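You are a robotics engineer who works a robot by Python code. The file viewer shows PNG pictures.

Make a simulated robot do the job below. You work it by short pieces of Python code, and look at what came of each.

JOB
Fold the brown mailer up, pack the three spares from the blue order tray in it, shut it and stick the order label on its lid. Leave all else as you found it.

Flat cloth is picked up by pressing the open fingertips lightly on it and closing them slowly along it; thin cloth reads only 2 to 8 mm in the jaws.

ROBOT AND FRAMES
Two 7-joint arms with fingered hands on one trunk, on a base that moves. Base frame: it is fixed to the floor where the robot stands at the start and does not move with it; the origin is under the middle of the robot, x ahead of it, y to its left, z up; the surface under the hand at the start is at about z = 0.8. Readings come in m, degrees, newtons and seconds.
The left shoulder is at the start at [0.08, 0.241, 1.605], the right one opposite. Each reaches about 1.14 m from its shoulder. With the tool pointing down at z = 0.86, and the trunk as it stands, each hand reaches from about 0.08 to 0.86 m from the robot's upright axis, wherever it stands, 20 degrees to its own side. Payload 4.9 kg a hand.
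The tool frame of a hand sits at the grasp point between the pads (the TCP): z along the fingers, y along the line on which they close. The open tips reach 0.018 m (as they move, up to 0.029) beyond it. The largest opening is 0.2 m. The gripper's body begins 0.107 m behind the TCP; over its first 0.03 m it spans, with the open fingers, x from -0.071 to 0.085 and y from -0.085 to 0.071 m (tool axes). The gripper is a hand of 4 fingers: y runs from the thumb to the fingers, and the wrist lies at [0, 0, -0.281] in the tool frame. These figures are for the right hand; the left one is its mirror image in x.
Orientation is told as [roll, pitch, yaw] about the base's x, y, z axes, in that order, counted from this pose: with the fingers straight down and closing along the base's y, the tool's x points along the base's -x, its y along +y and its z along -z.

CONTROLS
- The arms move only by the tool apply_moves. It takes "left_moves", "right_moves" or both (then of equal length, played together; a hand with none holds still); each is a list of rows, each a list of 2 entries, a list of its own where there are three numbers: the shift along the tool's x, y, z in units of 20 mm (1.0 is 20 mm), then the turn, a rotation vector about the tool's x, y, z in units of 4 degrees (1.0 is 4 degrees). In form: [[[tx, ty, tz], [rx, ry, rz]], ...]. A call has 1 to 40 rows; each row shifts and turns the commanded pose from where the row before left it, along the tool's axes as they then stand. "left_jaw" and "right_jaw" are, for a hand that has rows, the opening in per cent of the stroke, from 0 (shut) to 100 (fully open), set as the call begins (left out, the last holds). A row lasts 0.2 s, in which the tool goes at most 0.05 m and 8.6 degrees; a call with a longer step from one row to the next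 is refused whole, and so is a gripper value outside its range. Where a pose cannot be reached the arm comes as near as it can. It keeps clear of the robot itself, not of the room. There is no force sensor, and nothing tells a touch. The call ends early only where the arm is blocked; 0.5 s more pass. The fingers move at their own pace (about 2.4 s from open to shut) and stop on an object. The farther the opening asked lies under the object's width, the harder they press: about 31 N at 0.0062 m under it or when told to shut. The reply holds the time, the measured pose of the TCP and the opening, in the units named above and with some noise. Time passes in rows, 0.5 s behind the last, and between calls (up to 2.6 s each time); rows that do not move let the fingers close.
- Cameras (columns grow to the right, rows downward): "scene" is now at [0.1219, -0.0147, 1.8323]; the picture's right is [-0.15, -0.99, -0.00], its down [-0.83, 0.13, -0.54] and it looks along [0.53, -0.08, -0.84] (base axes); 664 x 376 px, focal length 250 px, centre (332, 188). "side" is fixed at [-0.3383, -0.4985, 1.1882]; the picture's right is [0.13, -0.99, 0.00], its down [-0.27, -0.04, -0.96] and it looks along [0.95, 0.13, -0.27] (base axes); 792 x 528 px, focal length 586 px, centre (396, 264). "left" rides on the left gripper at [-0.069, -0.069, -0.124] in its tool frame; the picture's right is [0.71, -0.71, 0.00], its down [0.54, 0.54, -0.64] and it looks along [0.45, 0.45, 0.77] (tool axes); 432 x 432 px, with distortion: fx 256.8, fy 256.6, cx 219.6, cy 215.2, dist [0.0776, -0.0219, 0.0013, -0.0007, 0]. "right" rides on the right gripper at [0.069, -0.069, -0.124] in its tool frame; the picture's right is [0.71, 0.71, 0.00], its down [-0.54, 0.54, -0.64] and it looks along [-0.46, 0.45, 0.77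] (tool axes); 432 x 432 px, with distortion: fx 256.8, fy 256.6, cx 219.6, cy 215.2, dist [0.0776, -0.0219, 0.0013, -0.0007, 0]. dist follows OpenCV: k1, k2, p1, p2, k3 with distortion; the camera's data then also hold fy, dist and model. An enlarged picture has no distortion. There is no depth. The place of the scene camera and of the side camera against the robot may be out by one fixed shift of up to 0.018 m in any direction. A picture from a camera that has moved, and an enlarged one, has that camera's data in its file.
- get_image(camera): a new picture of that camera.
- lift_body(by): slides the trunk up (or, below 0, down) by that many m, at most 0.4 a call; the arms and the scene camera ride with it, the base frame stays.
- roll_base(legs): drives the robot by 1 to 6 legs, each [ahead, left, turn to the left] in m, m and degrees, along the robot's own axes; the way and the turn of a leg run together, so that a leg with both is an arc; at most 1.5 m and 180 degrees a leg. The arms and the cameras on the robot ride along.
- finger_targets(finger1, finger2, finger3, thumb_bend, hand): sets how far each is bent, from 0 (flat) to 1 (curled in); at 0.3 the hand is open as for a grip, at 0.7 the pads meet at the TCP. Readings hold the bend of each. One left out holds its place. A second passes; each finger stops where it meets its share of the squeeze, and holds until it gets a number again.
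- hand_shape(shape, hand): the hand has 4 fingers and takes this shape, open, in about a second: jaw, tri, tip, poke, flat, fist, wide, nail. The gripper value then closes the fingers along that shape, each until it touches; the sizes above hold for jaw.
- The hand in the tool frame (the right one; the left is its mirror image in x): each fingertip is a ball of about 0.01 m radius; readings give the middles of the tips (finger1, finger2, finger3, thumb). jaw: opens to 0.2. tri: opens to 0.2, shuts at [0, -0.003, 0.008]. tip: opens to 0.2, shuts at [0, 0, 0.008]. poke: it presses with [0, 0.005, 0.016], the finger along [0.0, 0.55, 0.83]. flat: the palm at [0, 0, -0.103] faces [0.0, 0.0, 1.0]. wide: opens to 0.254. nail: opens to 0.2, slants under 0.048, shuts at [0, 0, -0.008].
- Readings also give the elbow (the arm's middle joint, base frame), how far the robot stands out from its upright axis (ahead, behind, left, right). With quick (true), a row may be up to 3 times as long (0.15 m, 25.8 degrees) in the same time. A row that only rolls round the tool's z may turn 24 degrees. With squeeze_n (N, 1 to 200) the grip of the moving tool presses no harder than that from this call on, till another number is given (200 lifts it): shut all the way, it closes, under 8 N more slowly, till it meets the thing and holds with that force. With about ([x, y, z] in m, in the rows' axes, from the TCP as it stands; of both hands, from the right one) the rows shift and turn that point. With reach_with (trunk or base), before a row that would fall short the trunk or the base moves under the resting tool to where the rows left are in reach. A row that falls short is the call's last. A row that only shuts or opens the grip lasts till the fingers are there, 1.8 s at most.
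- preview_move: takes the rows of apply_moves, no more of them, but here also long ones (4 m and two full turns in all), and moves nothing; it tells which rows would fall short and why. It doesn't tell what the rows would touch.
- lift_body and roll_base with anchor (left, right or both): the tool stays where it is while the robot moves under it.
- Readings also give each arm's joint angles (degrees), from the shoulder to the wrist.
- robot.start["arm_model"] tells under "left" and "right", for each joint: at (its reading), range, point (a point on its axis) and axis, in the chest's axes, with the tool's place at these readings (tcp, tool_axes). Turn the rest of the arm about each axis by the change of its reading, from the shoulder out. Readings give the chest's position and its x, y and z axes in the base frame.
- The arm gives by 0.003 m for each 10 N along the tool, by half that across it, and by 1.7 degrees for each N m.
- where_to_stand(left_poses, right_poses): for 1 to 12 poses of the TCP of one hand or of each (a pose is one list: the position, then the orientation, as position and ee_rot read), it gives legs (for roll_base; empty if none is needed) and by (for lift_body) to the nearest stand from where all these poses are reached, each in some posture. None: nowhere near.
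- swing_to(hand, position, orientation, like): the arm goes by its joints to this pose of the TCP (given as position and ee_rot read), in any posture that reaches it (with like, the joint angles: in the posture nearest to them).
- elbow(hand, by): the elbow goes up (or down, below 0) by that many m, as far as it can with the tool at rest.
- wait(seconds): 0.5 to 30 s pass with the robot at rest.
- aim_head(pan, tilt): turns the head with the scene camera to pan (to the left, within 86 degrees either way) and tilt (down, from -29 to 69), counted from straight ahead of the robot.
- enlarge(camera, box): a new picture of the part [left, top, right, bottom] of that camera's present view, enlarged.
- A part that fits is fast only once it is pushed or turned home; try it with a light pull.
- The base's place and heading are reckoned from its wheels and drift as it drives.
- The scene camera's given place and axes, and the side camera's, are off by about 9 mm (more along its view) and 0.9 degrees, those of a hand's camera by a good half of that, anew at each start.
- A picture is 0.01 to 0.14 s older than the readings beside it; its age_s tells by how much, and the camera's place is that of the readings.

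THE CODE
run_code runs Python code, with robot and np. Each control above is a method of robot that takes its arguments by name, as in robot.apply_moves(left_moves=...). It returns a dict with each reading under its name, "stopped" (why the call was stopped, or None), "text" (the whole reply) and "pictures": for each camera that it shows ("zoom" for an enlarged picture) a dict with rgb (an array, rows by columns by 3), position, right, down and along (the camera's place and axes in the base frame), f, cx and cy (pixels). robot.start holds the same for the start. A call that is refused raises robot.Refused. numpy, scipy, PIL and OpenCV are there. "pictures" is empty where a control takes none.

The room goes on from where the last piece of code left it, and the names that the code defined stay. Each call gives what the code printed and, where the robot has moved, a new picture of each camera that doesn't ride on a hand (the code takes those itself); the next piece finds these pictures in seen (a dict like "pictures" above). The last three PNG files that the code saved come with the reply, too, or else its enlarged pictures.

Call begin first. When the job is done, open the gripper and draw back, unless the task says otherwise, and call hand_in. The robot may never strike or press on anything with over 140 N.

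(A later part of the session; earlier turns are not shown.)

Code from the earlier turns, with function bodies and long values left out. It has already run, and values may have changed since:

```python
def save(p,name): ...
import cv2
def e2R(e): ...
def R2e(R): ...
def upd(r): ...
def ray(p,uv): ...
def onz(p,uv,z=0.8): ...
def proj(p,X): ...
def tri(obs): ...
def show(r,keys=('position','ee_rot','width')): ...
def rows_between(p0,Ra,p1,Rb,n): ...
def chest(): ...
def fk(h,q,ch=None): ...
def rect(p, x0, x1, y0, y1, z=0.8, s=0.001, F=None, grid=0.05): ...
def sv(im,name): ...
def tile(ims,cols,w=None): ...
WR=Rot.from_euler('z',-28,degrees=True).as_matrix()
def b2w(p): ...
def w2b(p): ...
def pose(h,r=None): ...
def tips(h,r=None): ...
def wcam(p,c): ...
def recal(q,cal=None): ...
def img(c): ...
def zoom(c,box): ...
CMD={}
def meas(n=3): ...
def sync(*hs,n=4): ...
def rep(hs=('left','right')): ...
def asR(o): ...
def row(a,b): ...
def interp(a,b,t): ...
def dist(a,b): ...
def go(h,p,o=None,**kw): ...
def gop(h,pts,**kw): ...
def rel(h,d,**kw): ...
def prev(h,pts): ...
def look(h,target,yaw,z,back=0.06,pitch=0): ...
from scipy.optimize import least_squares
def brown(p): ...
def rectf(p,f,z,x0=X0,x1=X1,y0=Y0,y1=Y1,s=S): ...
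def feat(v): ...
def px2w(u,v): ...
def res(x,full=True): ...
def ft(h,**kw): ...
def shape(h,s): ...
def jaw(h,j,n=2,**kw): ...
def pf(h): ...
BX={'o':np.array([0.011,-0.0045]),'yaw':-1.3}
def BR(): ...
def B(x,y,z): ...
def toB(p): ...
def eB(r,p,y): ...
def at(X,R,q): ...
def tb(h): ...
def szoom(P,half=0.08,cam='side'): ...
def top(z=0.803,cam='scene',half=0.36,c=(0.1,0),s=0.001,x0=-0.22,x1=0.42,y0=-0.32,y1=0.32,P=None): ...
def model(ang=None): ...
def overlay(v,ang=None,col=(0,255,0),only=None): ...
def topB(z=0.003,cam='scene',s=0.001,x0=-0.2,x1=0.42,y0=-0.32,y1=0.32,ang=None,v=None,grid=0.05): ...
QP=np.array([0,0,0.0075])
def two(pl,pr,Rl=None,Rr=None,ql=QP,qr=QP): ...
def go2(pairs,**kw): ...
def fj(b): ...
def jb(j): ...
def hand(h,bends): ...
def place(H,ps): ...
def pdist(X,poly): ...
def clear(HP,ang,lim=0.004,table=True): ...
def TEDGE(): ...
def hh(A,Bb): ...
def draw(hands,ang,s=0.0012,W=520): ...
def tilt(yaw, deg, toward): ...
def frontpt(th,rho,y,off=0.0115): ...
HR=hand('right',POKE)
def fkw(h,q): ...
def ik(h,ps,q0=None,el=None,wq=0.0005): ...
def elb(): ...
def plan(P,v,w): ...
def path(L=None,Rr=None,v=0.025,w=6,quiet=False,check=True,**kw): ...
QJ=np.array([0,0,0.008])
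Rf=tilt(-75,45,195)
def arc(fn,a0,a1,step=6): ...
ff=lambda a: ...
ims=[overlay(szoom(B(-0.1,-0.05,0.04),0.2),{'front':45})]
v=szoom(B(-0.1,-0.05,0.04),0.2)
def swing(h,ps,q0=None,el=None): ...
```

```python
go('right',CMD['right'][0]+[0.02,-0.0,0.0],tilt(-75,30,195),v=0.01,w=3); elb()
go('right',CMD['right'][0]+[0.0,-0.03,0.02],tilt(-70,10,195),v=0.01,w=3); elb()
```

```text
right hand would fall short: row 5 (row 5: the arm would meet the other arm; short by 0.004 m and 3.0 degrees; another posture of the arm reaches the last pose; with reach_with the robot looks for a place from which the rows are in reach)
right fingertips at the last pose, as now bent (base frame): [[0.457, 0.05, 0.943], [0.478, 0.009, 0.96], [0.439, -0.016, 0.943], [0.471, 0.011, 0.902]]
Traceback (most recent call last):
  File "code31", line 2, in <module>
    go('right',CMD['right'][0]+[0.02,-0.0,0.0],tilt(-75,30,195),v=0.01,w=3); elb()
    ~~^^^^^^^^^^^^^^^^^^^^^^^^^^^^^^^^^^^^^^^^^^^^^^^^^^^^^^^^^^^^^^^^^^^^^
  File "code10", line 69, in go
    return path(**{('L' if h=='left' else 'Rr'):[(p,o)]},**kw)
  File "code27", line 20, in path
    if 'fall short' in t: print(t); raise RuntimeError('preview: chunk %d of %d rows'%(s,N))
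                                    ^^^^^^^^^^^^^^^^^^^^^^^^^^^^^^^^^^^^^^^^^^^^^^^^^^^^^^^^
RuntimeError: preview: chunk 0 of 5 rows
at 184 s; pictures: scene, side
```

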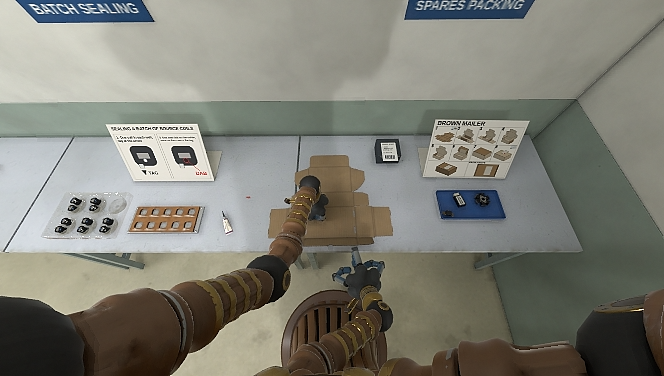

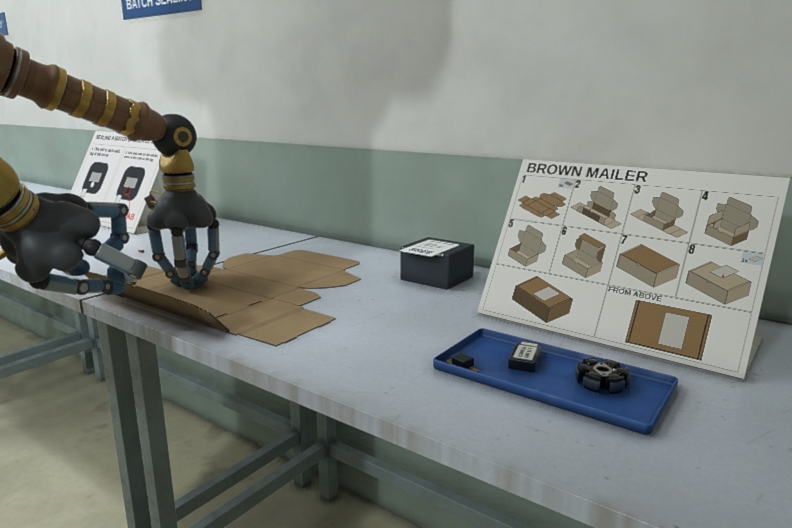

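```python
rel('left',[0,0,0.02],v=0.006,quiet=True); rel('left',[0,0.02,0.12])
swing('left',(B(-0.05,0.36,0.17),eB(0,0,-180)))
go('right',CMD['right'][0]+[0.02,-0.03,0.0],tilt(-75,25,195),v=0.01,w=3); elb()
```

```text
t: 185.4
left_position: [0.7444, 0.0509, 0.8371]
left_ee_rot: [-0.1, 0.2, 104.5]
left_width: 0.0087
left_shape: jaw
left_bend: [0.68, 0.68, 0.69, 0.68]
left_fingertips: [[-0.0142, -0.0003, 0.0076], [0.0006, 0.0139, 0.0085], [0.0141, -0.0005, 0.0082], [0.0003, -0.0129, 0.0081]]
left_joint angles: [-43.0, 15.3, 36.8, 56.8, -9.7, -69.0, -125.9]
left_elbow: [0.4581, 0.2965, 1.3017]
right_position: [0.4494, 0.0216, 0.9089]
right_ee_rot: [44.6, -0.1, -105.5]
right_width: 0.0002
right_shape: poke
right_bend: [0.75, 0.75, 0.75, 0.81]
right_fingertips: [[0.0341, -0.0003, -0.0397], [0.0003, 0.0346, -0.0379], [-0.0356, 0.0003, -0.0386], [0.0001, -0.0004, 0.0078]]
right_joint angles: [76.2, -54.3, -10.3, 97.6, 49.9, -50.6, -119.3]
right_elbow: [0.2542, 0.3386, 1.4311]
left joints allow a turn about the tool's z of: [50.0, -330.0]
trunk travel left (down, up): [-0.743, 0.097]
robot x, y, heading: [0.2019, 0.2649, -28.8]
stands out: [0.647, 0.3, 0.353, 0.342]
chest position: [0.207, 0.259, 1.7259]
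chest axes: [[0.8744, -0.4852, -0.0021], [0.4852, 0.8744, -0.0006], [0.0022, -0.0005, 1.0]]
head pan, tilt: [0.0, 62.0]
stopped in row 4 (right hand): the arm was blocked (arm near the robot's body); the commanded pose is now the measured one
Traceback (most recent call last):
  File "code32", line 2, in <module>
    rel('left',[0,0,0.02],v=0.006,quiet=True); rel('left',[0,0.02,0.12])
    ~~~^^^^^^^^^^^^^^^^^^^^^^^^^^^^^^^^^^^^^^
  File "code10", line 73, in rel
    def rel(h,d,**kw): return go(h,CMD[h][0]+np.array(d,float),**kw)
                              ~~^^^^^^^^^^^^^^^^^^^^^^^^^^^^^^^^^^^^
  File "code10", line 69, in go
    return path(**{('L' if h=='left' else 'Rr'):[(p,o)]},**kw)
  File "code27", line 25, in path
    print(r['text']); sync(*P,n=1); raise RuntimeError('stopped: '+str(r['stopped']))
                                    ^^^^^^^^^^^^^^^^^^^^^^^^^^^^^^^^^^^^^^^^^^^^^^^^^
RuntimeError: stopped: stopped in row 4 (right hand): the arm was blocked (arm near the robot's body); the commanded pose is now the measured one
at 186 s; pictures: scene, side
```

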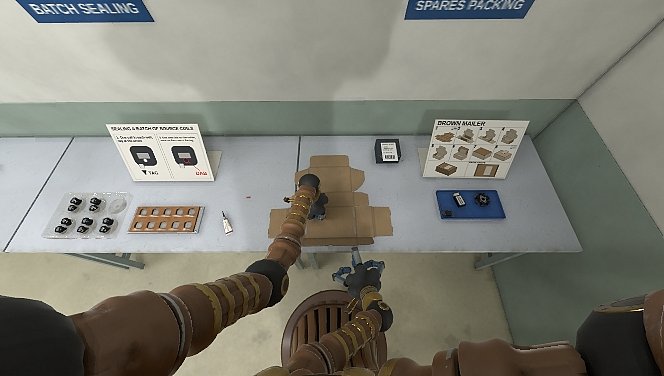

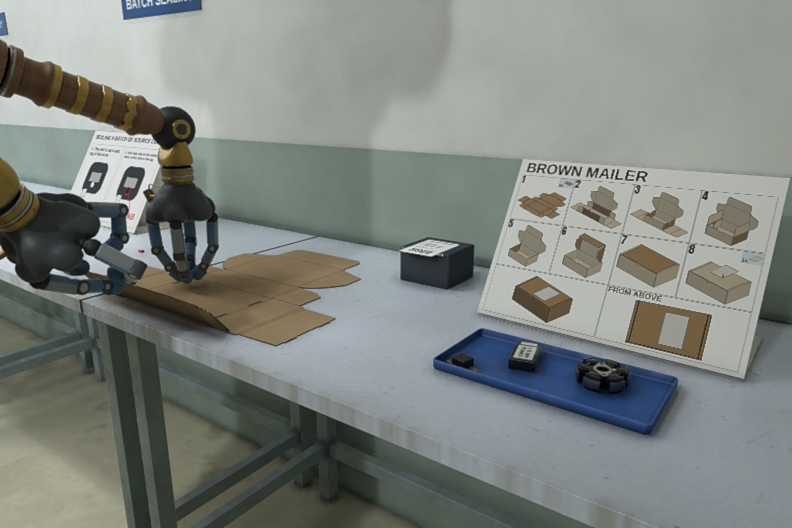

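```python
sync('left','right',n=1)
go('right',*at(B(-0.185,-0.06,0.04),Rf,QP),v=0.01); elb()
```

```text
t: 187.5
left_position: [0.7448, 0.0519, 0.8373]
left_ee_rot: [-0.1, 0.2, 104.5]
left_width: 0.0087
left_shape: jaw
left_bend: [0.68, 0.68, 0.69, 0.68]
left_fingertips: [[-0.0142, -0.0003, 0.0076], [0.0006, 0.0139, 0.0085], [0.0141, -0.0005, 0.0082], [0.0003, -0.0129, 0.0081]]
left_joint angles: [-43.0, 15.2, 36.8, 56.9, -9.7, -69.0, -125.9]
left_elbow: [0.4581, 0.2965, 1.3017]
right_position: [0.4575, 0.029, 0.8923]
right_ee_rot: [44.6, 0.0, -105.5]
right_width: 0.0002
right_shape: poke
right_bend: [0.75, 0.75, 0.75, 0.81]
right_fingertips: [[0.0341, -0.0003, -0.0397], [0.0003, 0.0346, -0.0379], [-0.0356, 0.0003, -0.0386], [0.0001, -0.0004, 0.0078]]
right_joint angles: [75.9, -53.2, -11.0, 94.3, 51.2, -48.4, -120.7]
right_elbow: [0.2507, 0.3262, 1.4247]
right joints allow a turn about the tool's z of: [20.0, 0.0]
trunk travel left (down, up): [-0.743, 0.097]
robot x, y, heading: [0.2019, 0.2649, -28.8]
stands out: [0.647, 0.3, 0.353, 0.343]
chest position: [0.2068, 0.2591, 1.7259]
chest axes: [[0.8744, -0.4852, -0.002], [0.4852, 0.8744, -0.0006], [0.002, -0.0004, 1.0]]
head pan, tilt: [0.0, 62.0]
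stopped in row 4 (right hand): the arm was blocked (arm near the robot's body); the commanded pose is now the measured one
Traceback (most recent call last):
  File "code33", line 3, in <module>
    go('right',*at(B(-0.185,-0.06,0.04),Rf,QP),v=0.01); elb()
    ~~^^^^^^^^^^^^^^^^^^^^^^^^^^^^^^^^^^^^^^^^^^^^^^^^
  File "code10", line 69, in go
    return path(**{('L' if h=='left' else 'Rr'):[(p,o)]},**kw)
  File "code27", line 25, in path
    print(r['text']); sync(*P,n=1); raise RuntimeError('stopped: '+str(r['stopped']))
                                    ^^^^^^^^^^^^^^^^^^^^^^^^^^^^^^^^^^^^^^^^^^^^^^^^^
RuntimeError: stopped: stopped in row 4 (right hand): the arm was blocked (arm near the robot's body); the commanded pose is now the measured one
at 188 s; pictures: scene, side
```

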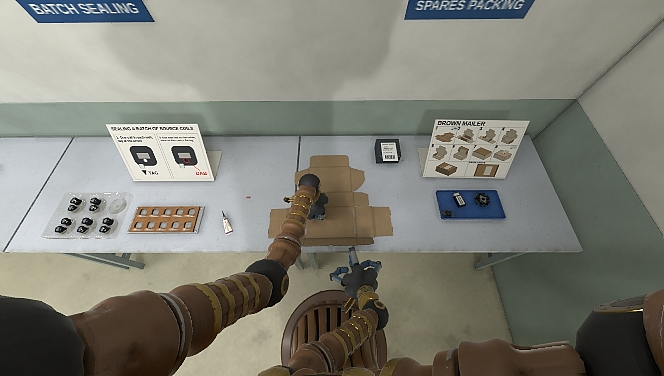

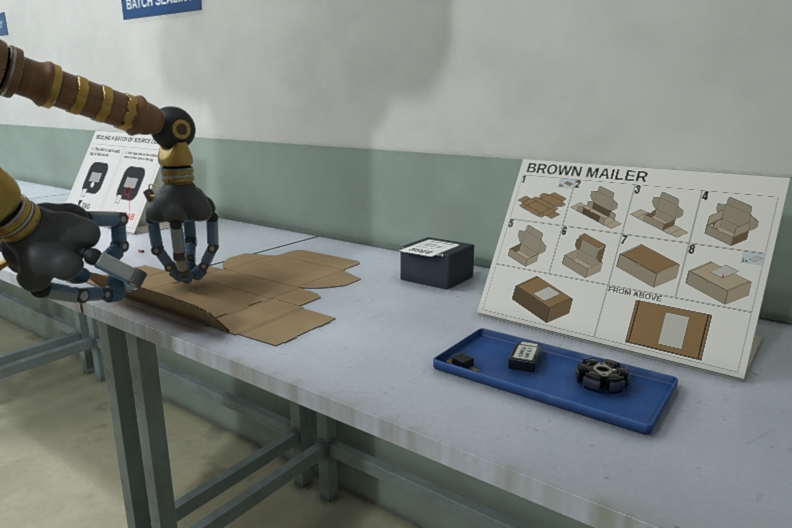

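```python
go('right',CMD['right'][0]+[0.02,0.0,0.0],tilt(-75,35,195),v=0.02,w=5); elb()
```

```text
right p [-0.2004 -0.0879  0.8952] e [ 35.4  -0.3 -77.3] err mm [-1.9  0.2  1.9] deg [-0.2 -0.5  0.2] w 0.0002 q [83.5, -56.1, -16.1, 98.4, 31.4, -46.3, -110.9]
left elbow W [-0.345  0.152  1.304]
right elbow W [-0.501  0.103  1.442]
at 189 s; pictures: scene, side
```

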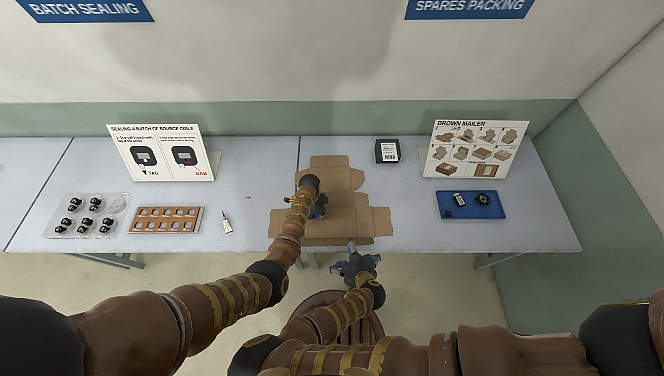

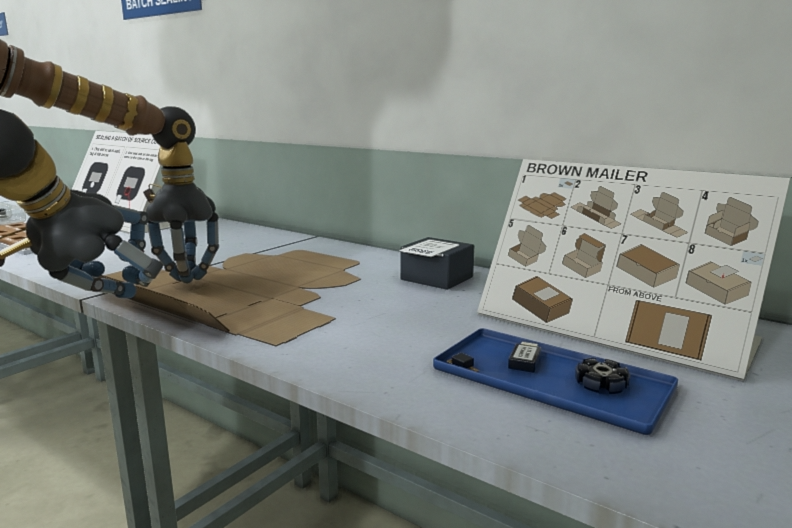

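```python
rel('left',[0,0.02,0.12])
swing('left',(B(-0.05,0.36,0.17),eB(0,0,-180)))
go('right',B(-0.1,-0.2,0.16),tilt(-60,10,195),v=0.015,w=3); elb()
```

```text
left p [0.0224 0.0867 0.9563] e [ -0.1   0.2 132.5] err mm [-1.3 -1.3 -1. ] deg [ 0. -0. -0.] w 0.0087 q [-38.9, 8.2, 26.6, 81.4, -3.7, -88.3, -123.9]
ik [ -78.   11.  107.   94.  -11.  -91. -121.] [0. 0.] [-0.42  0.17  1.28]
Traceback (most recent call last):
  File "code35", line 3, in <module>
    swing('left',(B(-0.05,0.36,0.17),eB(0,0,-180)))
    ~~~~~^^^^^^^^^^^^^^^^^^^^^^^^^^^^^^^^^^^^^^^^^^
  File "code30", line 6, in swing
    r=upd(robot.swing_to(hand=h,position=[float(a) for a in w2b(ps[0])],orientation=[float(a) for a in R2e(WR@ps[1])],like=[float(a) for a in q]))
          ~~~~~~~~~~~~~~^^^^^^^^^^^^^^^^^^^^^^^^^^^^^^^^^^^^^^^^^^^^^^^^^^^^^^^^^^^^^^^^^^^^^^^^^^^^^^^^^^^^^^^^^^^^^^^^^^^^^^^^^^^^^^^^^^^^^^^^^
Refused: it found no way there; nothing moved
at 191 s; pictures: scene, side
```

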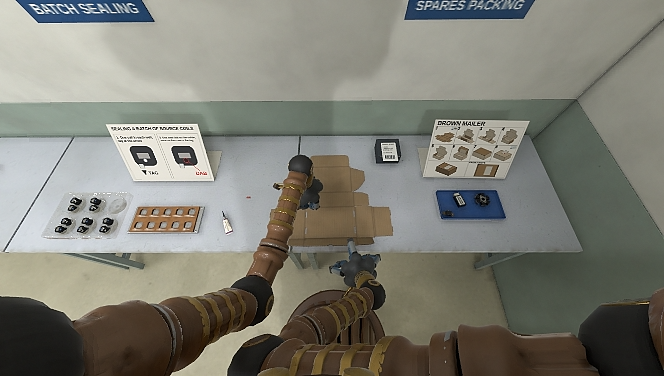

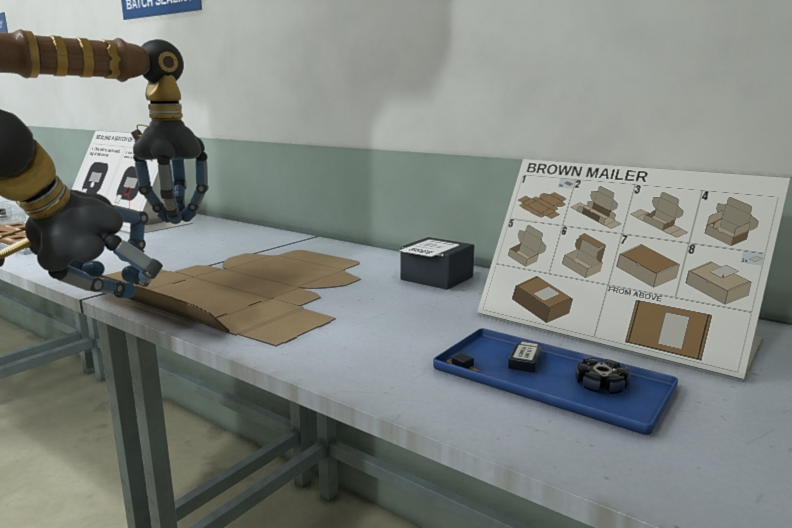

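```python
def swing(h,ps,q0=None,el=None):
    if q0 is None: q0=[70,35,-105,80,35,-70,-60]
    q,e,E=ik(h,ps,q0=q0,el=el); print('ik',q.round(0),np.round(e,3),E.round(2))
    r=upd(robot.swing_to(hand=h,position=[float(a) for a in w2b(ps[0])],orientation=[float(a) for a in R2e(WR@ps[1])],like=[float(a) for a in q]))
    CMD[h]=(np.array(ps[0]),ps[1])
    if r['stopped']: print(r['text']); sync(h,n=1); raise RuntimeError('swing stopped')
    rep((h,)); elb()
swing('left',(B(-0.05,0.36,0.17),eB(0,0,-180)))
go('right',B(-0.1,-0.2,0.16),tilt(-60,10,195),v=0.015,w=3); elb()
```

```text
ik [  86.   43. -117.   94.   39.  -75.  -64.] [0. 0.] [-0.4   0.53  1.39]
left p [-0.049   0.3631  0.9686] e [  0.1  -0.2 177.7] err mm [ 0.6 -0.2 -1.4] deg [-0.1  0.2  0.2] w 0.0087 q [85.5, 44.1, -117.6, 94.7, 39.7, -74.9, -63.1]
left elbow W [-0.404  0.528  1.392]
right elbow W [-0.497  0.103  1.442]
right p [-0.1231 -0.1916  0.9605] e [  9.8  -2.7 -62.6] err mm [0.4 2.4 0.5] deg [-0.  -0.2  0.1] w 0.0002 q [88.0, -46.6, -42.4, 107.8, -21.4, -67.4, -77.5]
left elbow W [-0.403  0.526  1.392]
right elbow W [-0.453  0.059  1.393]
at 203 s; pictures: scene, side
```

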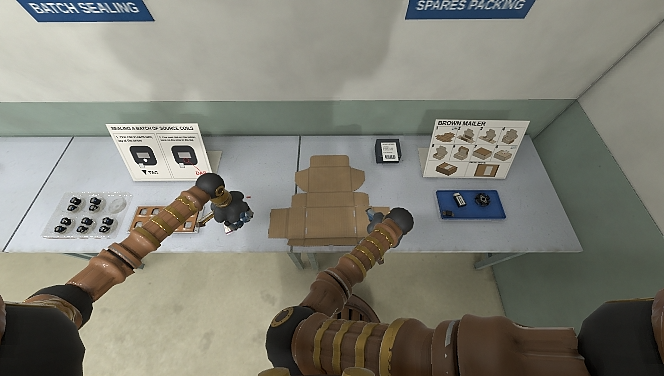

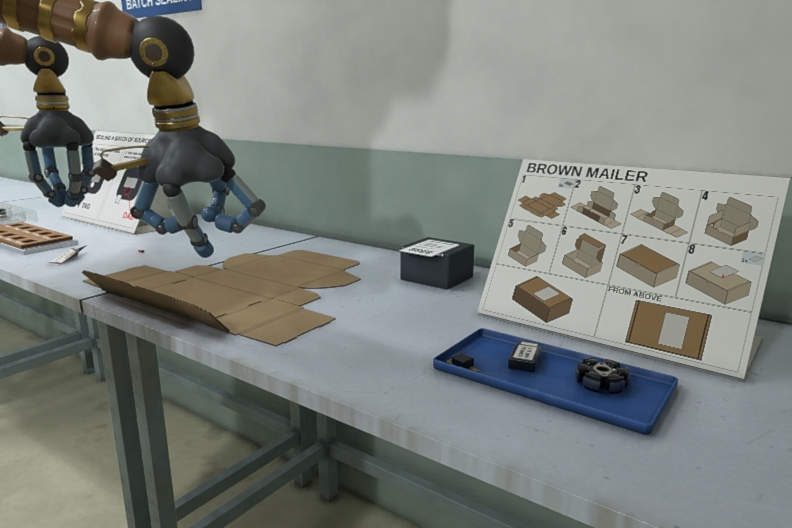

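```python
go('right',B(-0.03,-0.25,0.2),eB(0,0,-40),v=0.02,w=4)
swing('right',(B(-0.05,-0.36,0.2),eB(0,0,-30)))
ANG={'front':55}
def fitm(obs,keys,pose_=True,ang=None):
    ang=ANG if ang is None else ang
    x0=np.r_[BX['o']*1000,BX['yaw'],[ang.get(k,0) for k in keys]]
    def f(x):
        if pose_: BX['o']=x[:2]/1000; BX['yaw']=x[2]
        M=model({**ang,**dict(zip(keys,x[3:]))})
        return np.r_[np.concatenate([proj(v,B(*M[p][i]))[0]-np.array(uv) for v,p,i,uv in obs]),(x-x0)*0.003]
    s=least_squares(f,x0); r=f(s.x); ang.update({k:round(float(a),1) for k,a in zip(keys,s.x[3:])})
    print(BX,ang,'res px',r[:2*len(obs)].round(0))
v1=szoom(B(-0.0,-0.05,0.03),0.27); sv(overlay(v1,ANG,only=['floor']),'a.png')
sv(topB(ang=ANG),'b.png')
```

```text
right p [-0.0586 -0.2484  1.0022] e [  0.1  -0.2 -42.4] err mm [-3.  -1.4  2.2] deg [-0.1 -0.2  0.1] w 0.0002 q [92.9, -28.0, -65.8, 101.8, -25.2, -89.3, -78.3]
ik [  94.   37. -116.  101.   33.  -84.  -34.] [0. 0.] [-0.46 -0.5   1.36]
right p [-0.0793 -0.3559  0.9994] e [  0.1   0.2 -32.4] err mm [ 1.   0.1 -0.6] deg [0.2 0.1 0. ] w 0.0002 q [94.1, 37.5, -117.6, 102.5, 33.0, -83.8, -33.2]
left elbow W [-0.403  0.529  1.387]
right elbow W [-0.463 -0.508  1.361]
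at 210 s; pictures: scene, side, a.png, b.png
```

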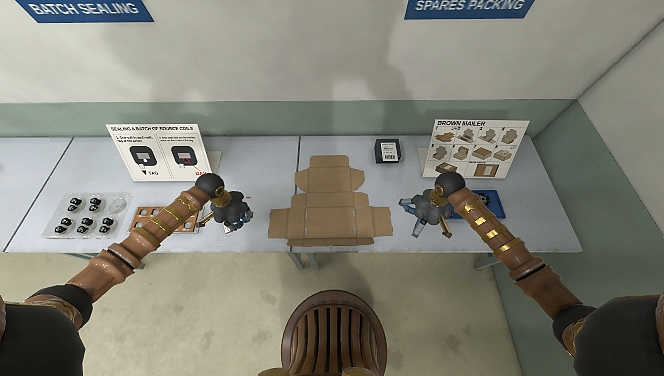

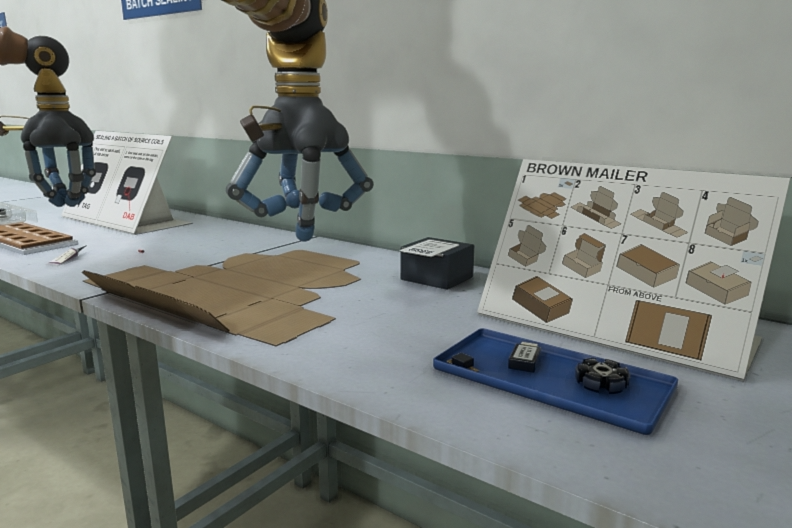

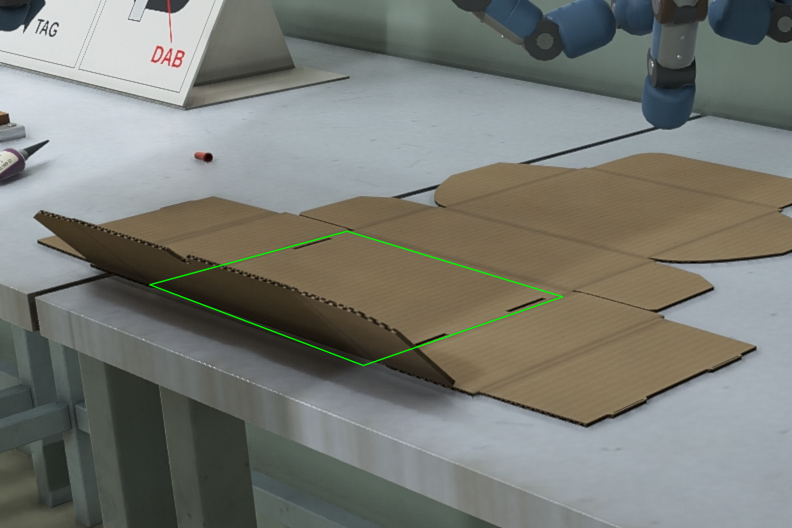

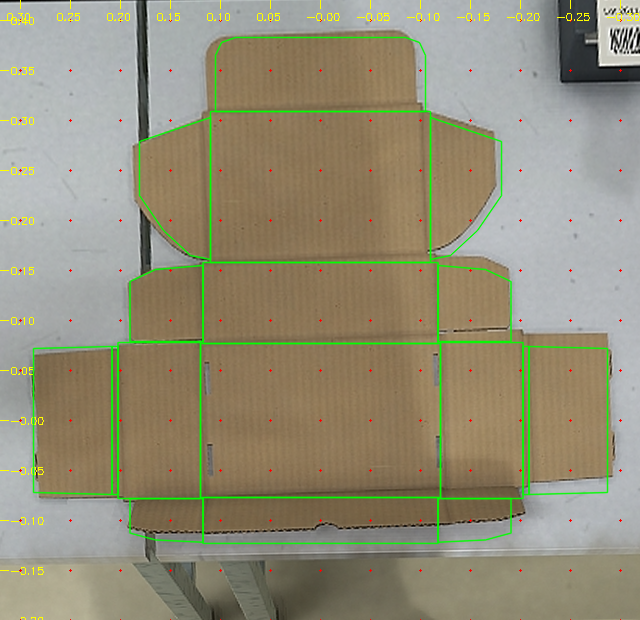

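```python
BX['o']=np.array([-0.010,-0.0007]); BX['yaw']=-0.35
r=upd(robot.lift_body(by=-0.08))
for h in CMD: CMD[h]=(CMD[h][0]+[0,0,-0.08],CMD[h][1])
rep()
bl=[0.62,0.42,0.62,0.42]; HL=hand('left',bl); Rl=eB(0,0,-180); pl=at(B(0.052,0.035,0.013),Rl,QJ); Rf=tilt(-70,22,215)
for th in (55,90,120,130,135):
    pr=at(frontpt(th,0.072,-0.06),Rf,QP); print(th,clear(place(HR,pr),{'front':th}),clear(place(HL,pl),{'front':th},lim=-0.001),hh(place(HL,pl),place(HR,pr)))
sv(draw([place(HL,pl),place(HR,pr)],{'front':th}),'a.png')
```

```text
left p [-0.049   0.3625  0.8905] e [  0.1  -0.2 177.7] err mm [ 0.5 -0.8  0.5] deg [-0.1  0.2  0.2] w 0.0087 q [85.7, 44.4, -117.8, 94.9, 39.9, -74.7, -63.2]
right p [-0.0794 -0.3567  0.9197] e [  0.1   0.2 -32.4] err mm [ 0.9 -0.7 -0.3] deg [0.2 0.1 0. ] w 0.0002 q [93.8, 37.8, -117.6, 102.4, 33.2, -83.6, -32.9]
55 {'f3_2/front': 3, 'th_2/front': 0, 'th_tip/front': 0, 'f3_2/eFR': 3} {} (69, 'palm', 'f2_1')
90 {'th_2/front': 4, 'th_tip/front': 0} {} (41, 'palm', 'f2_1')
120 {'th_tip/front': 0} {} (17, 'palm', 'f2_1')
130 {'th_tip/front': 0} {'f1_1/front': -3} (9, 'palm', 'f2_1')
135 {'th_tip/front': 0} {'f1_1/front': -4} (5, 'palm', 'f2_1')
at 211 s; pictures: scene, side, a.png
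```

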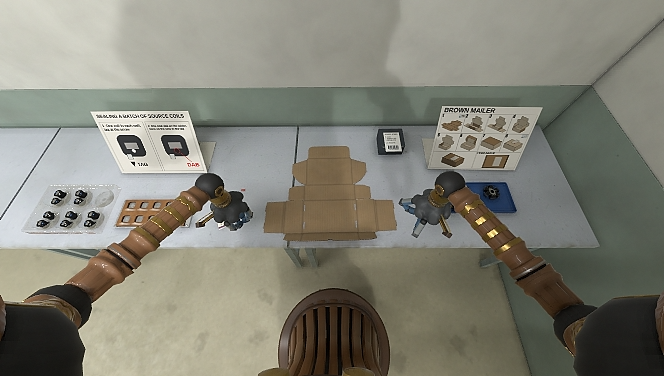

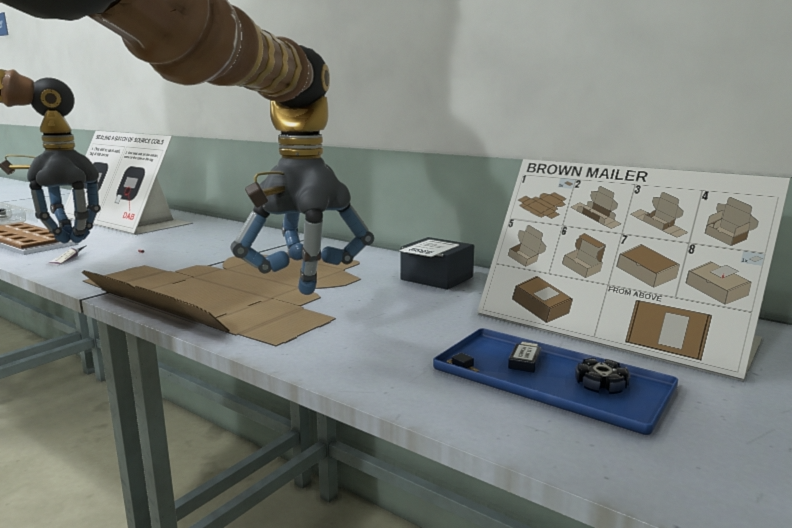

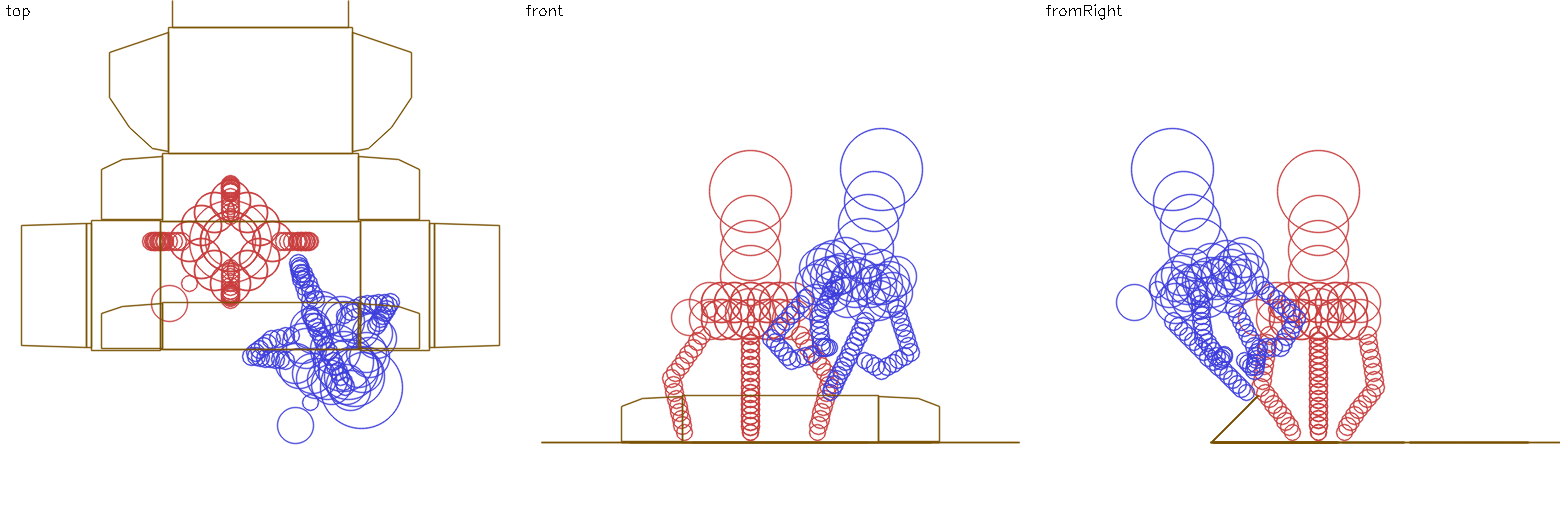

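```python
pl=at(B(0.06,0.05,0.009),Rl,QJ); Rf=tilt(-85,25,210)
ff=lambda a,off=0.0115: at(frontpt(a,0.071,-0.065,off),Rf,QP)
for th in (55,90,125): print(th,clear(place(HR,ff(th)),{'front':th}),clear(place(HL,pl),{'front':th},lim=-0.001),hh(place(HL,pl),place(HR,ff(th))))
def bends(h,b,wait=1.0):
    ft(h,finger1=b[0],finger2=b[1],finger3=b[2],thumb_bend=b[3]); upd(robot.wait(seconds=wait)); pf(h)
rel('left',[0,0,0.05],quiet=True)
bends('left',bl)
gop('left',[(pl[0]+[0,0,0.12],Rl),(pl[0]+[0,0,0.012],Rl)]); go('left',*pl,v=0.004); tb('left')
gop('right',[(B(-0.16,-0.22,0.14),Rf),(ff(50,0.03)[0]+[-0.01,0,0.06],Rf),ff(50,0.025)]); elb()
gop('right',[ff(55)]+arc(ff,55,118),v=0.008)
ims=[overlay(szoom(B(-0.05,-0.08,0.04),0.2),{'front':118},only=['front','eFR'])]
gop('right',arc(ff,118,65),v=0.008); elb()
ims.append(overlay(szoom(B(-0.05,-0.08,0.04),0.2),{'front':85},only=['front','eFR']))
sv(tile(ims,2),'a.png')
```

```text
55 {'th_2/front': 0, 'th_tip/front': 0, 'f3_2/eFR': 3} {'f1_tip/floor': -4, 'f2_tip/floor': -4, 'f3_tip/back': -4, 'th_tip/sL': -4} (103, 'palm', 'f2_1')
90 {'th_tip/front': 0} {'f1_tip/floor': -4, 'f2_tip/floor': -4, 'f3_tip/back': -4, 'th_tip/sL': -4} (77, 'palm', 'f2_1')
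125 {'th_tip/front': 0} {'f1_tip/floor': -4, 'f2_tip/floor': -4, 'f3_tip/back': -4, 'th_tip/sL': -4} (52, 'palm', 'f2_1')
fingers [0.62, 0.43, 0.62, 0.43] [[-0.0298, -0.0001, 0.0078], [0.0, 0.0777, 0.0083], [0.0283, -0.0004, 0.0083], [0.0, -0.0786, 0.0076]] 0.0697
left p [0.051  0.0487 0.8286] e [  0.    0.1 179.6] err mm [ 0.7 -0.3 -0.4] deg [-0.  -0.1 -0. ] w 0.0697 q [28.5, 33.0, -87.0, 66.4, 34.7, -71.7, -43.6]
left p [0.0501 0.0484 0.8208] e [  0.1   0.1 179.7] err mm [-0.2 -0.6  3.8] deg [-0.1 -0.1  0. ] w 0.0697 q [27.4, 32.9, -86.3, 64.6, 35.1, -70.6, -44.0]
left tips B mm [[30.1, 49.0, 12.3], [59.8, -30.9, 13.3], [88.1, 49.8, 12.5], [59.7, 128.0, 13.1]] [0.62, 0.42, 0.62, 0.43]
right hand would fall short: row 9, 10, 11, 12, 13, 14, 15, 16, 17 (row 9: joint 1, 3 at its end (1 is at the shoulder); short by 0.003 m and 1.0 degrees; another posture of the arm reaches the last pose; with reach_with the robot looks for a place from which the rows are in reach)
right fingertips at the last pose, as now bent (base frame): [[0.52, 0.048, 0.888], [0.537, 0.003, 0.894], [0.495, -0.016, 0.875], [0.527, 0.017, 0.839]]
Traceback (most recent call last):
  File "code39", line 10, in <module>
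    gop('right',[(B(-0.16,-0.22,0.14),Rf),(ff(50,0.03)[0]+[-0.01,0,0.06],Rf),ff(50,0.025)]); elb()
    ~~~^^^^^^^^^^^^^^^^^^^^^^^^^^^^^^^^^^^^^^^^^^^^^^^^^^^^^^^^^^^^^^^^^^^^^^^^^^^^^^^^^^^^
  File "code10", line 72, in gop
    return path(**{('L' if h=='left' else 'Rr'):pts},**kw)
  File "code27", line 20, in path
    if 'fall short' in t: print(t); raise RuntimeError('preview: chunk %d of %d rows'%(s,N))
                                    ^^^^^^^^^^^^^^^^^^^^^^^^^^^^^^^^^^^^^^^^^^^^^^^^^^^^^^^^
RuntimeError: preview: chunk 0 of 20 rows
at 220 s; pictures: scene, side
```

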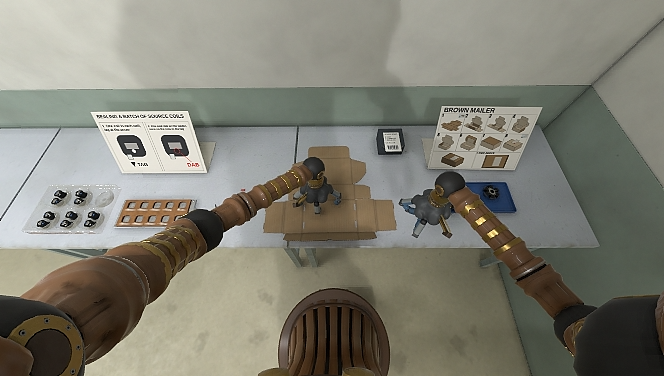

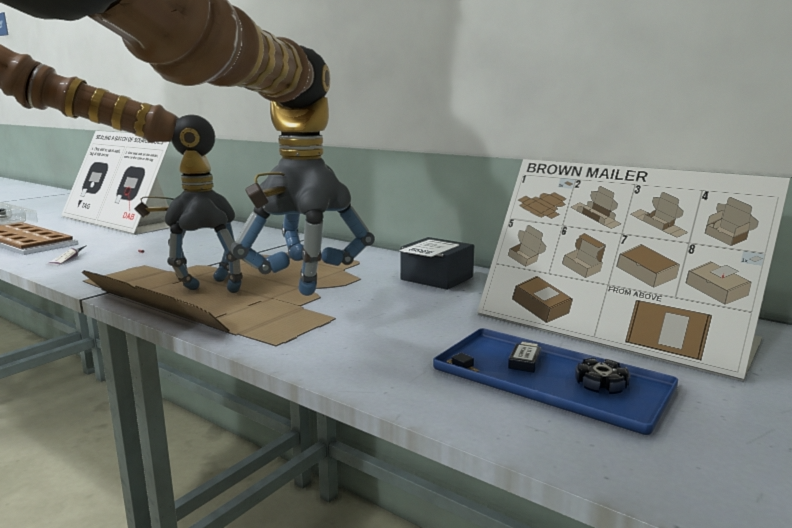

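```python
QB=[-80,-35,65,100,30,-80,-30]
go('right',B(-0.1,-0.36,0.2),eB(0,0,-40))
swing('right',(B(-0.14,-0.34,0.2),eB(0,0,-60)),q0=QB)
gop('right',[(B(-0.16,-0.22,0.14),Rf),(ff(50,0.03)[0]+[-0.01,0,0.06],Rf),ff(50,0.025)]); elb()
```

```text
right p [-0.1117 -0.3621  0.9988] e [  0.3  -0.3 -40.4] err mm [ 0.5 -2.  -1.2] deg [ 0.  -0.4 -0. ] w 0.0002 q [95.0, 47.7, -120.5, 116.4, 39.3, -87.7, -16.3]
ik [-68. -36.  54. 121.  29. -97.  -7.] [0. 0.] [-0.54 -0.48  1.27]
Traceback (most recent call last):
  File "code40", line 4, in <module>
    swing('right',(B(-0.14,-0.34,0.2),eB(0,0,-60)),q0=QB)
    ~~~~~^^^^^^^^^^^^^^^^^^^^^^^^^^^^^^^^^^^^^^^^^^^^^^^^
  File "code36", line 5, in swing
    r=upd(robot.swing_to(hand=h,position=[float(a) for a in w2b(ps[0])],orientation=[float(a) for a in R2e(WR@ps[1])],like=[float(a) for a in q]))
          ~~~~~~~~~~~~~~^^^^^^^^^^^^^^^^^^^^^^^^^^^^^^^^^^^^^^^^^^^^^^^^^^^^^^^^^^^^^^^^^^^^^^^^^^^^^^^^^^^^^^^^^^^^^^^^^^^^^^^^^^^^^^^^^^^^^^^^^
Refused: it found no way there; nothing moved
at 222 s; pictures: scene, side
```

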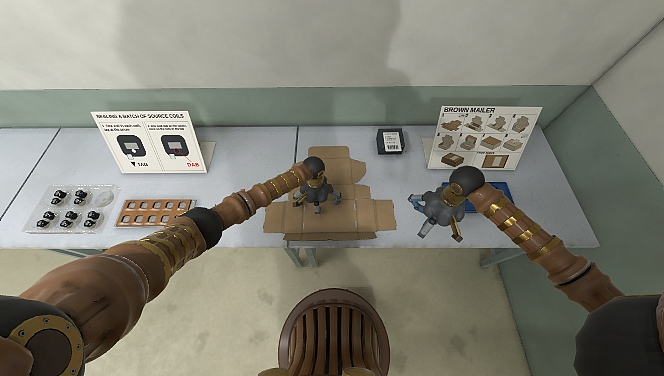

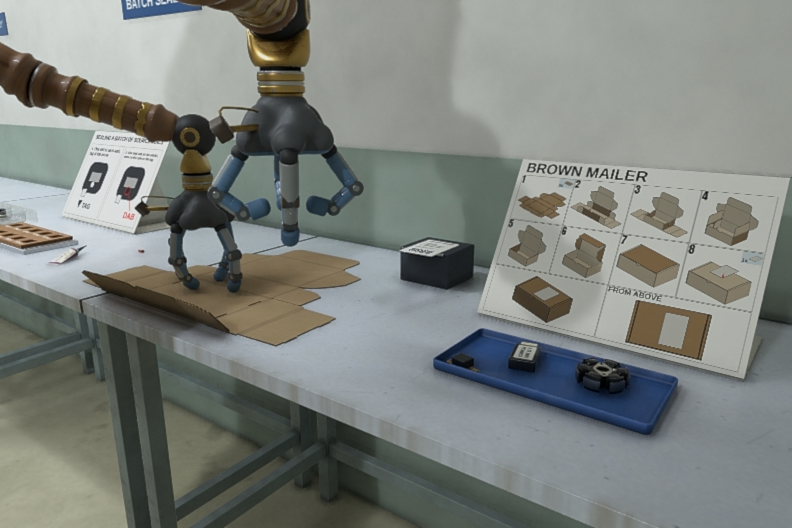

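```python
def swingq(h,q):
    p,R,pts=fkw(h,q); print('to',toB(p).round(3),R2e(R).round(0),pts[3].round(2))
    r=upd(robot.swing_to(hand=h,position=[float(a) for a in w2b(p)],orientation=[float(a) for a in R2e(WR@R)],like=[float(a) for a in q]))
    CMD[h]=(p,R)
    if r['stopped']: print(r['text']); sync(h,n=1); raise RuntimeError('swing stopped')
    rep((h,)); elb()
swingq('right',[15,0,0,104,0,-104,-45])
swing('right',(B(-0.14,-0.32,0.18),eB(0,0,-60)),q0=QB)
gop('right',[(B(-0.16,-0.22,0.14),Rf),(ff(50,0.03)[0]+[-0.01,0,0.06],Rf),ff(50,0.025)]); elb()
```

```text
to [-0.032 -0.369  0.177] [  0.  -0. -61.] [-0.44 -0.26  1.2 ]
right p [-0.0443 -0.3707  0.9774] e [ -0.1   0.  -61.1] err mm [-0.2 -1.   0. ] deg [-0.1  0.2 -0.1] w 0.0002 q [35.7, -0.6, -20.5, 104.8, -0.2, -104.1, -45.2]
left elbow W [-0.227  0.308  1.274]
right elbow W [-0.443 -0.257  1.198]
ik [-69. -35.  51. 119.  27. -95.  -5.] [0. 0.] [-0.54 -0.48  1.26]
right p [-0.1525 -0.3199  0.9803] e [  0.2   0.2 -60.3] err mm [-0.5 -0.1  0.3] deg [ 0.3 -0.1  0. ] w 0.0002 q [-66.0, -33.5, 50.2, 119.2, 25.4, -95.5, -7.1]
left elbow W [-0.225  0.309  1.276]
right elbow W [-0.544 -0.46   1.258]
right p [-0.1534 -0.0664  0.8477] e [ 22.9  10.3 -83.3] err mm [1.5 0.  1.1] deg [ 0.  0. -0.] w 0.0002 q [-42.1, -24.8, 6.6, 103.4, 0.2, -53.8, 31.0]
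left elbow W [-0.225  0.309  1.276]
right elbow W [-0.588 -0.348  1.222]
at 238 s; pictures: scene, side
```

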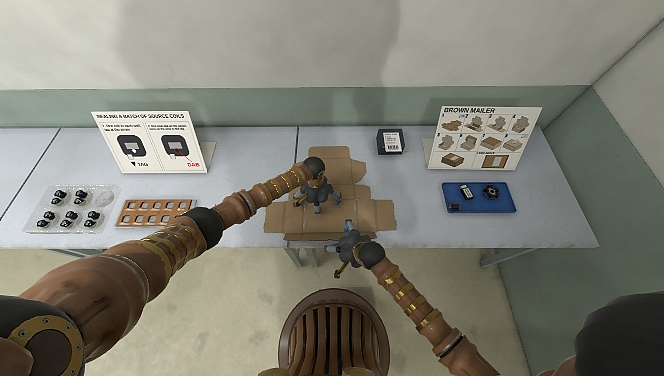

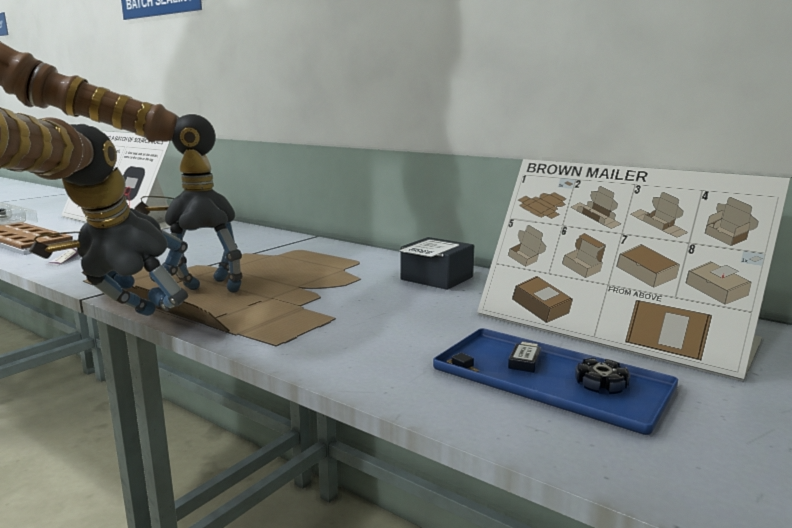

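```python
gop('right',[ff(55)]+arc(ff,55,118),v=0.008)
ims=[overlay(szoom(B(-0.05,-0.08,0.04),0.2),{'front':118},only=['front','eFR'])]
gop('right',arc(ff,118,65),v=0.008); elb()
ims.append(overlay(szoom(B(-0.05,-0.08,0.04),0.2),{'front':85},only=['front','eFR']))
sv(tile(ims,2),'a.png')
```

```text
right p [-0.0691 -0.0667  0.8759] e [ 22.6  10.3 -83.3] err mm [-2.1  0.2 -0.5] deg [-0.   0.3  0. ] w 0.0002 q [-41.0, -16.3, 13.0, 101.3, 4.8, -60.5, 22.3]
right p [-0.1314 -0.0666  0.8693] e [ 23.   10.3 -83.3] err mm [-0.8 -0.   1.5] deg [ 0.  -0.1 -0.1] w 0.0002 q [-42.2, -23.2, 8.6, 105.6, 1.7, -57.6, 28.7]
left elbow W [-0.226  0.31   1.273]
right elbow W [-0.576 -0.342  1.218]
at 243 s; pictures: scene, side, a.png
```

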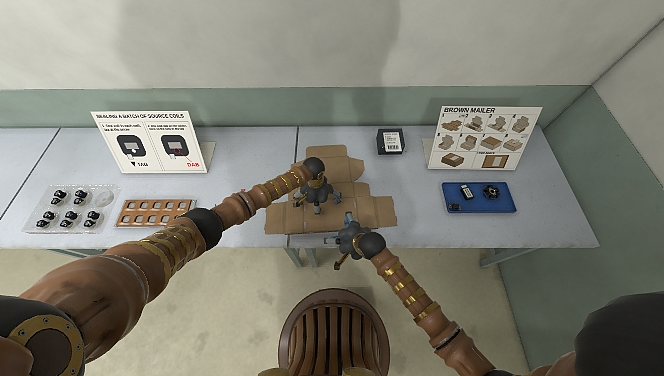

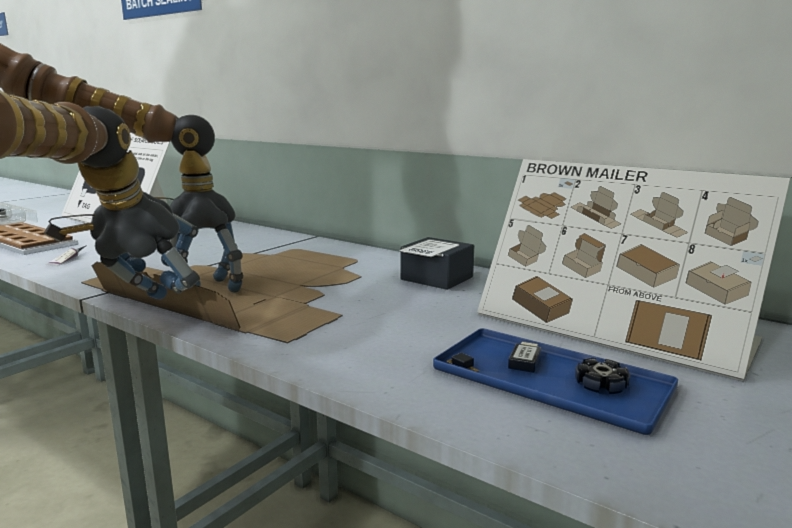

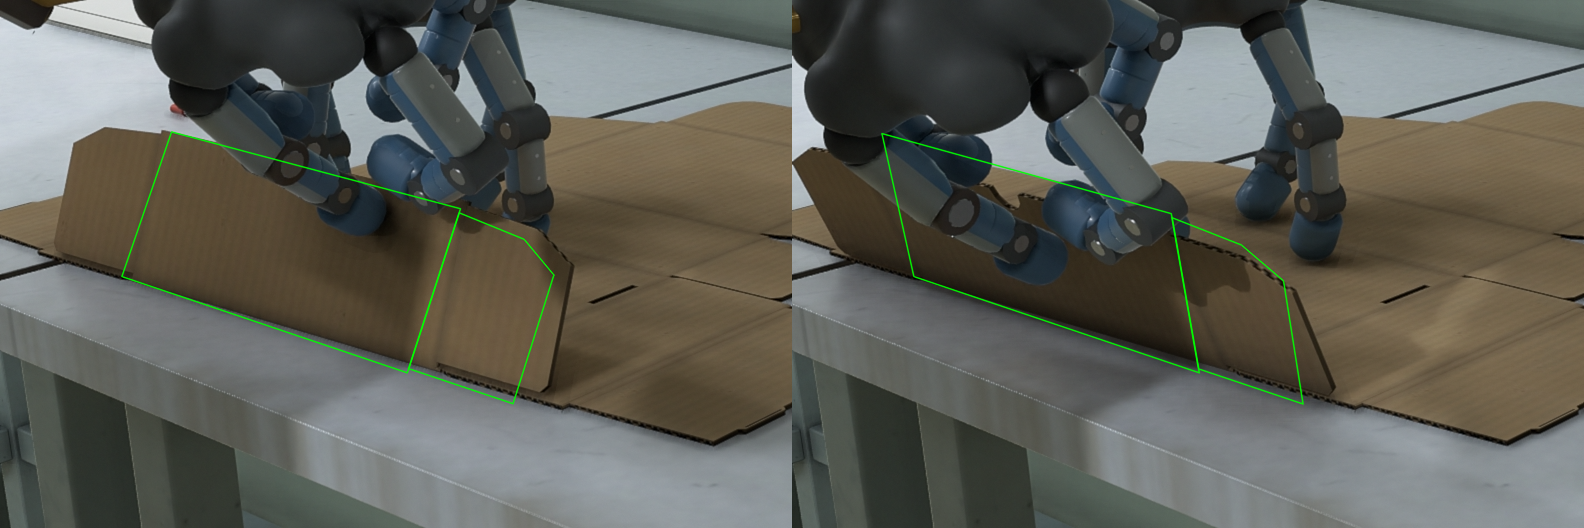

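```python
gop('right',[ff(60,0.03),(B(-0.17,-0.1,0.13),Rf),(B(-0.15,-0.3,0.15),Rf)])
rel('left',[0,0,0.02],v=0.006,quiet=True); gop('left',[(CMD['left'][0]+[0,0,0.1],None),(B(0.0,0.33,0.16),None)])
# automatic pose of the flat parts from the brown mask
def brownmask(v):
    b=brown(v); return np.clip((b-0.03)/0.12,0,1).astype('float32')
def autopose(parts,ang=None,v=None,z=0.003,rng=12,verbose=True):
    # outline of flat parts against the bench, in the scene camera
    ang=ANG if ang is None else ang
    if v is None:
        v=img('scene'); uv=proj(v,[B(-0.12,-0.31,0),B(-0.12,0.31,0),B(0.4,0.2,0),B(0.4,-0.2,0)]); v=zoom('scene',[*uv.min(0),*uv.max(0)])
    m=cv2.GaussianBlur(brownmask(v),(0,0),0.7)
    from scipy.ndimage import map_coordinates
    for it in range(4):
        M=model(ang); A=[];d=[]
        for n,es in parts.items():
            P=M[n]; c=P.mean(0)
            for e in es:
                a,b=P[e],P[(e+1)%len(P)]; t=(b-a)/np.linalg.norm(b-a); nn=np.array([t[1],-t[0],0]); nn*=np.sign(nn@(a-c))
                for s in np.linspace(0.12,0.88,10):
                    X=a+(b-a)*s; X[2]=z; o=np.linspace(-rng,rng,4*rng+1)/1000
                    uv=proj(v,[B(*(X+nn*k)) for k in o]); f=map_coordinates(m,[uv[:,1],uv[:,0]],order=1)
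                    if f[:4].mean()>0.6 and f[-4:].mean()<0.2:
                        i=np.where(f>0.5)[0].max(); k=o[i]+(f[i]-0.5)/(f[i]-f[i+1])*(o[1]-o[0])
                        A.append([nn[0],nn[1],-X[1]*nn[0]+X[0]*nn[1],1]); d.append(k)
        A=np.array(A);d=np.array(d); s=least_squares(lambda x:np.r_[A@x-d,x[3]*0.3],np.zeros(4),loss='cauchy',f_scale=0.001,x_scale=0.001).x
        BX['o']=B(s[0],s[1],0)[:2]; BX['yaw']+=np.degrees(s[2]); rng=max(5,rng//2+1)
    if verbose: print(BX,len(d),'rms mm',round(1000*np.median(np.abs(A@s-d)),2))
FLAT={'iR':[1,2,3],'iL':[1,2,3],'tuck':[1,4,7],'fR':[3,4],'eBR':[1],'eBL':[1]}
BX['yaw']=2.5; BX['o']=np.array([-0.007,-0.001])
autopose(FLAT,rng=16); ANG['front']=72
sv(topB(ang=ANG),'b.png'); v1=szoom(B(-0.05,-0.05,0.03),0.22); sv(overlay(v1,ANG),'a.png')
```

```text
right p [-0.1643 -0.3004  0.9492] e [ 23.   10.3 -83.3] err mm [-2.5 -0.6 -0.8] deg [ 0.  -0.1 -0.1] w 0.0002 q [-46.1, -43.3, 32.8, 120.3, 28.2, -58.2, 10.1]
left p [-0.0076  0.3298  0.9595] e [  0.1   0.  179.6] err mm [ 0.3  0.5 -0.5] deg [-0.1  0.  -0. ] w 0.0705 q [80.0, 43.2, -108.7, 99.8, 40.7, -84.5, -59.0]
{'o': array([-0.0048, -0.0043]), 'yaw': np.float64(2.244232324586984)} 129 rms mm 0.28
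at 252 s; pictures: scene, side, b.png, a.png
```

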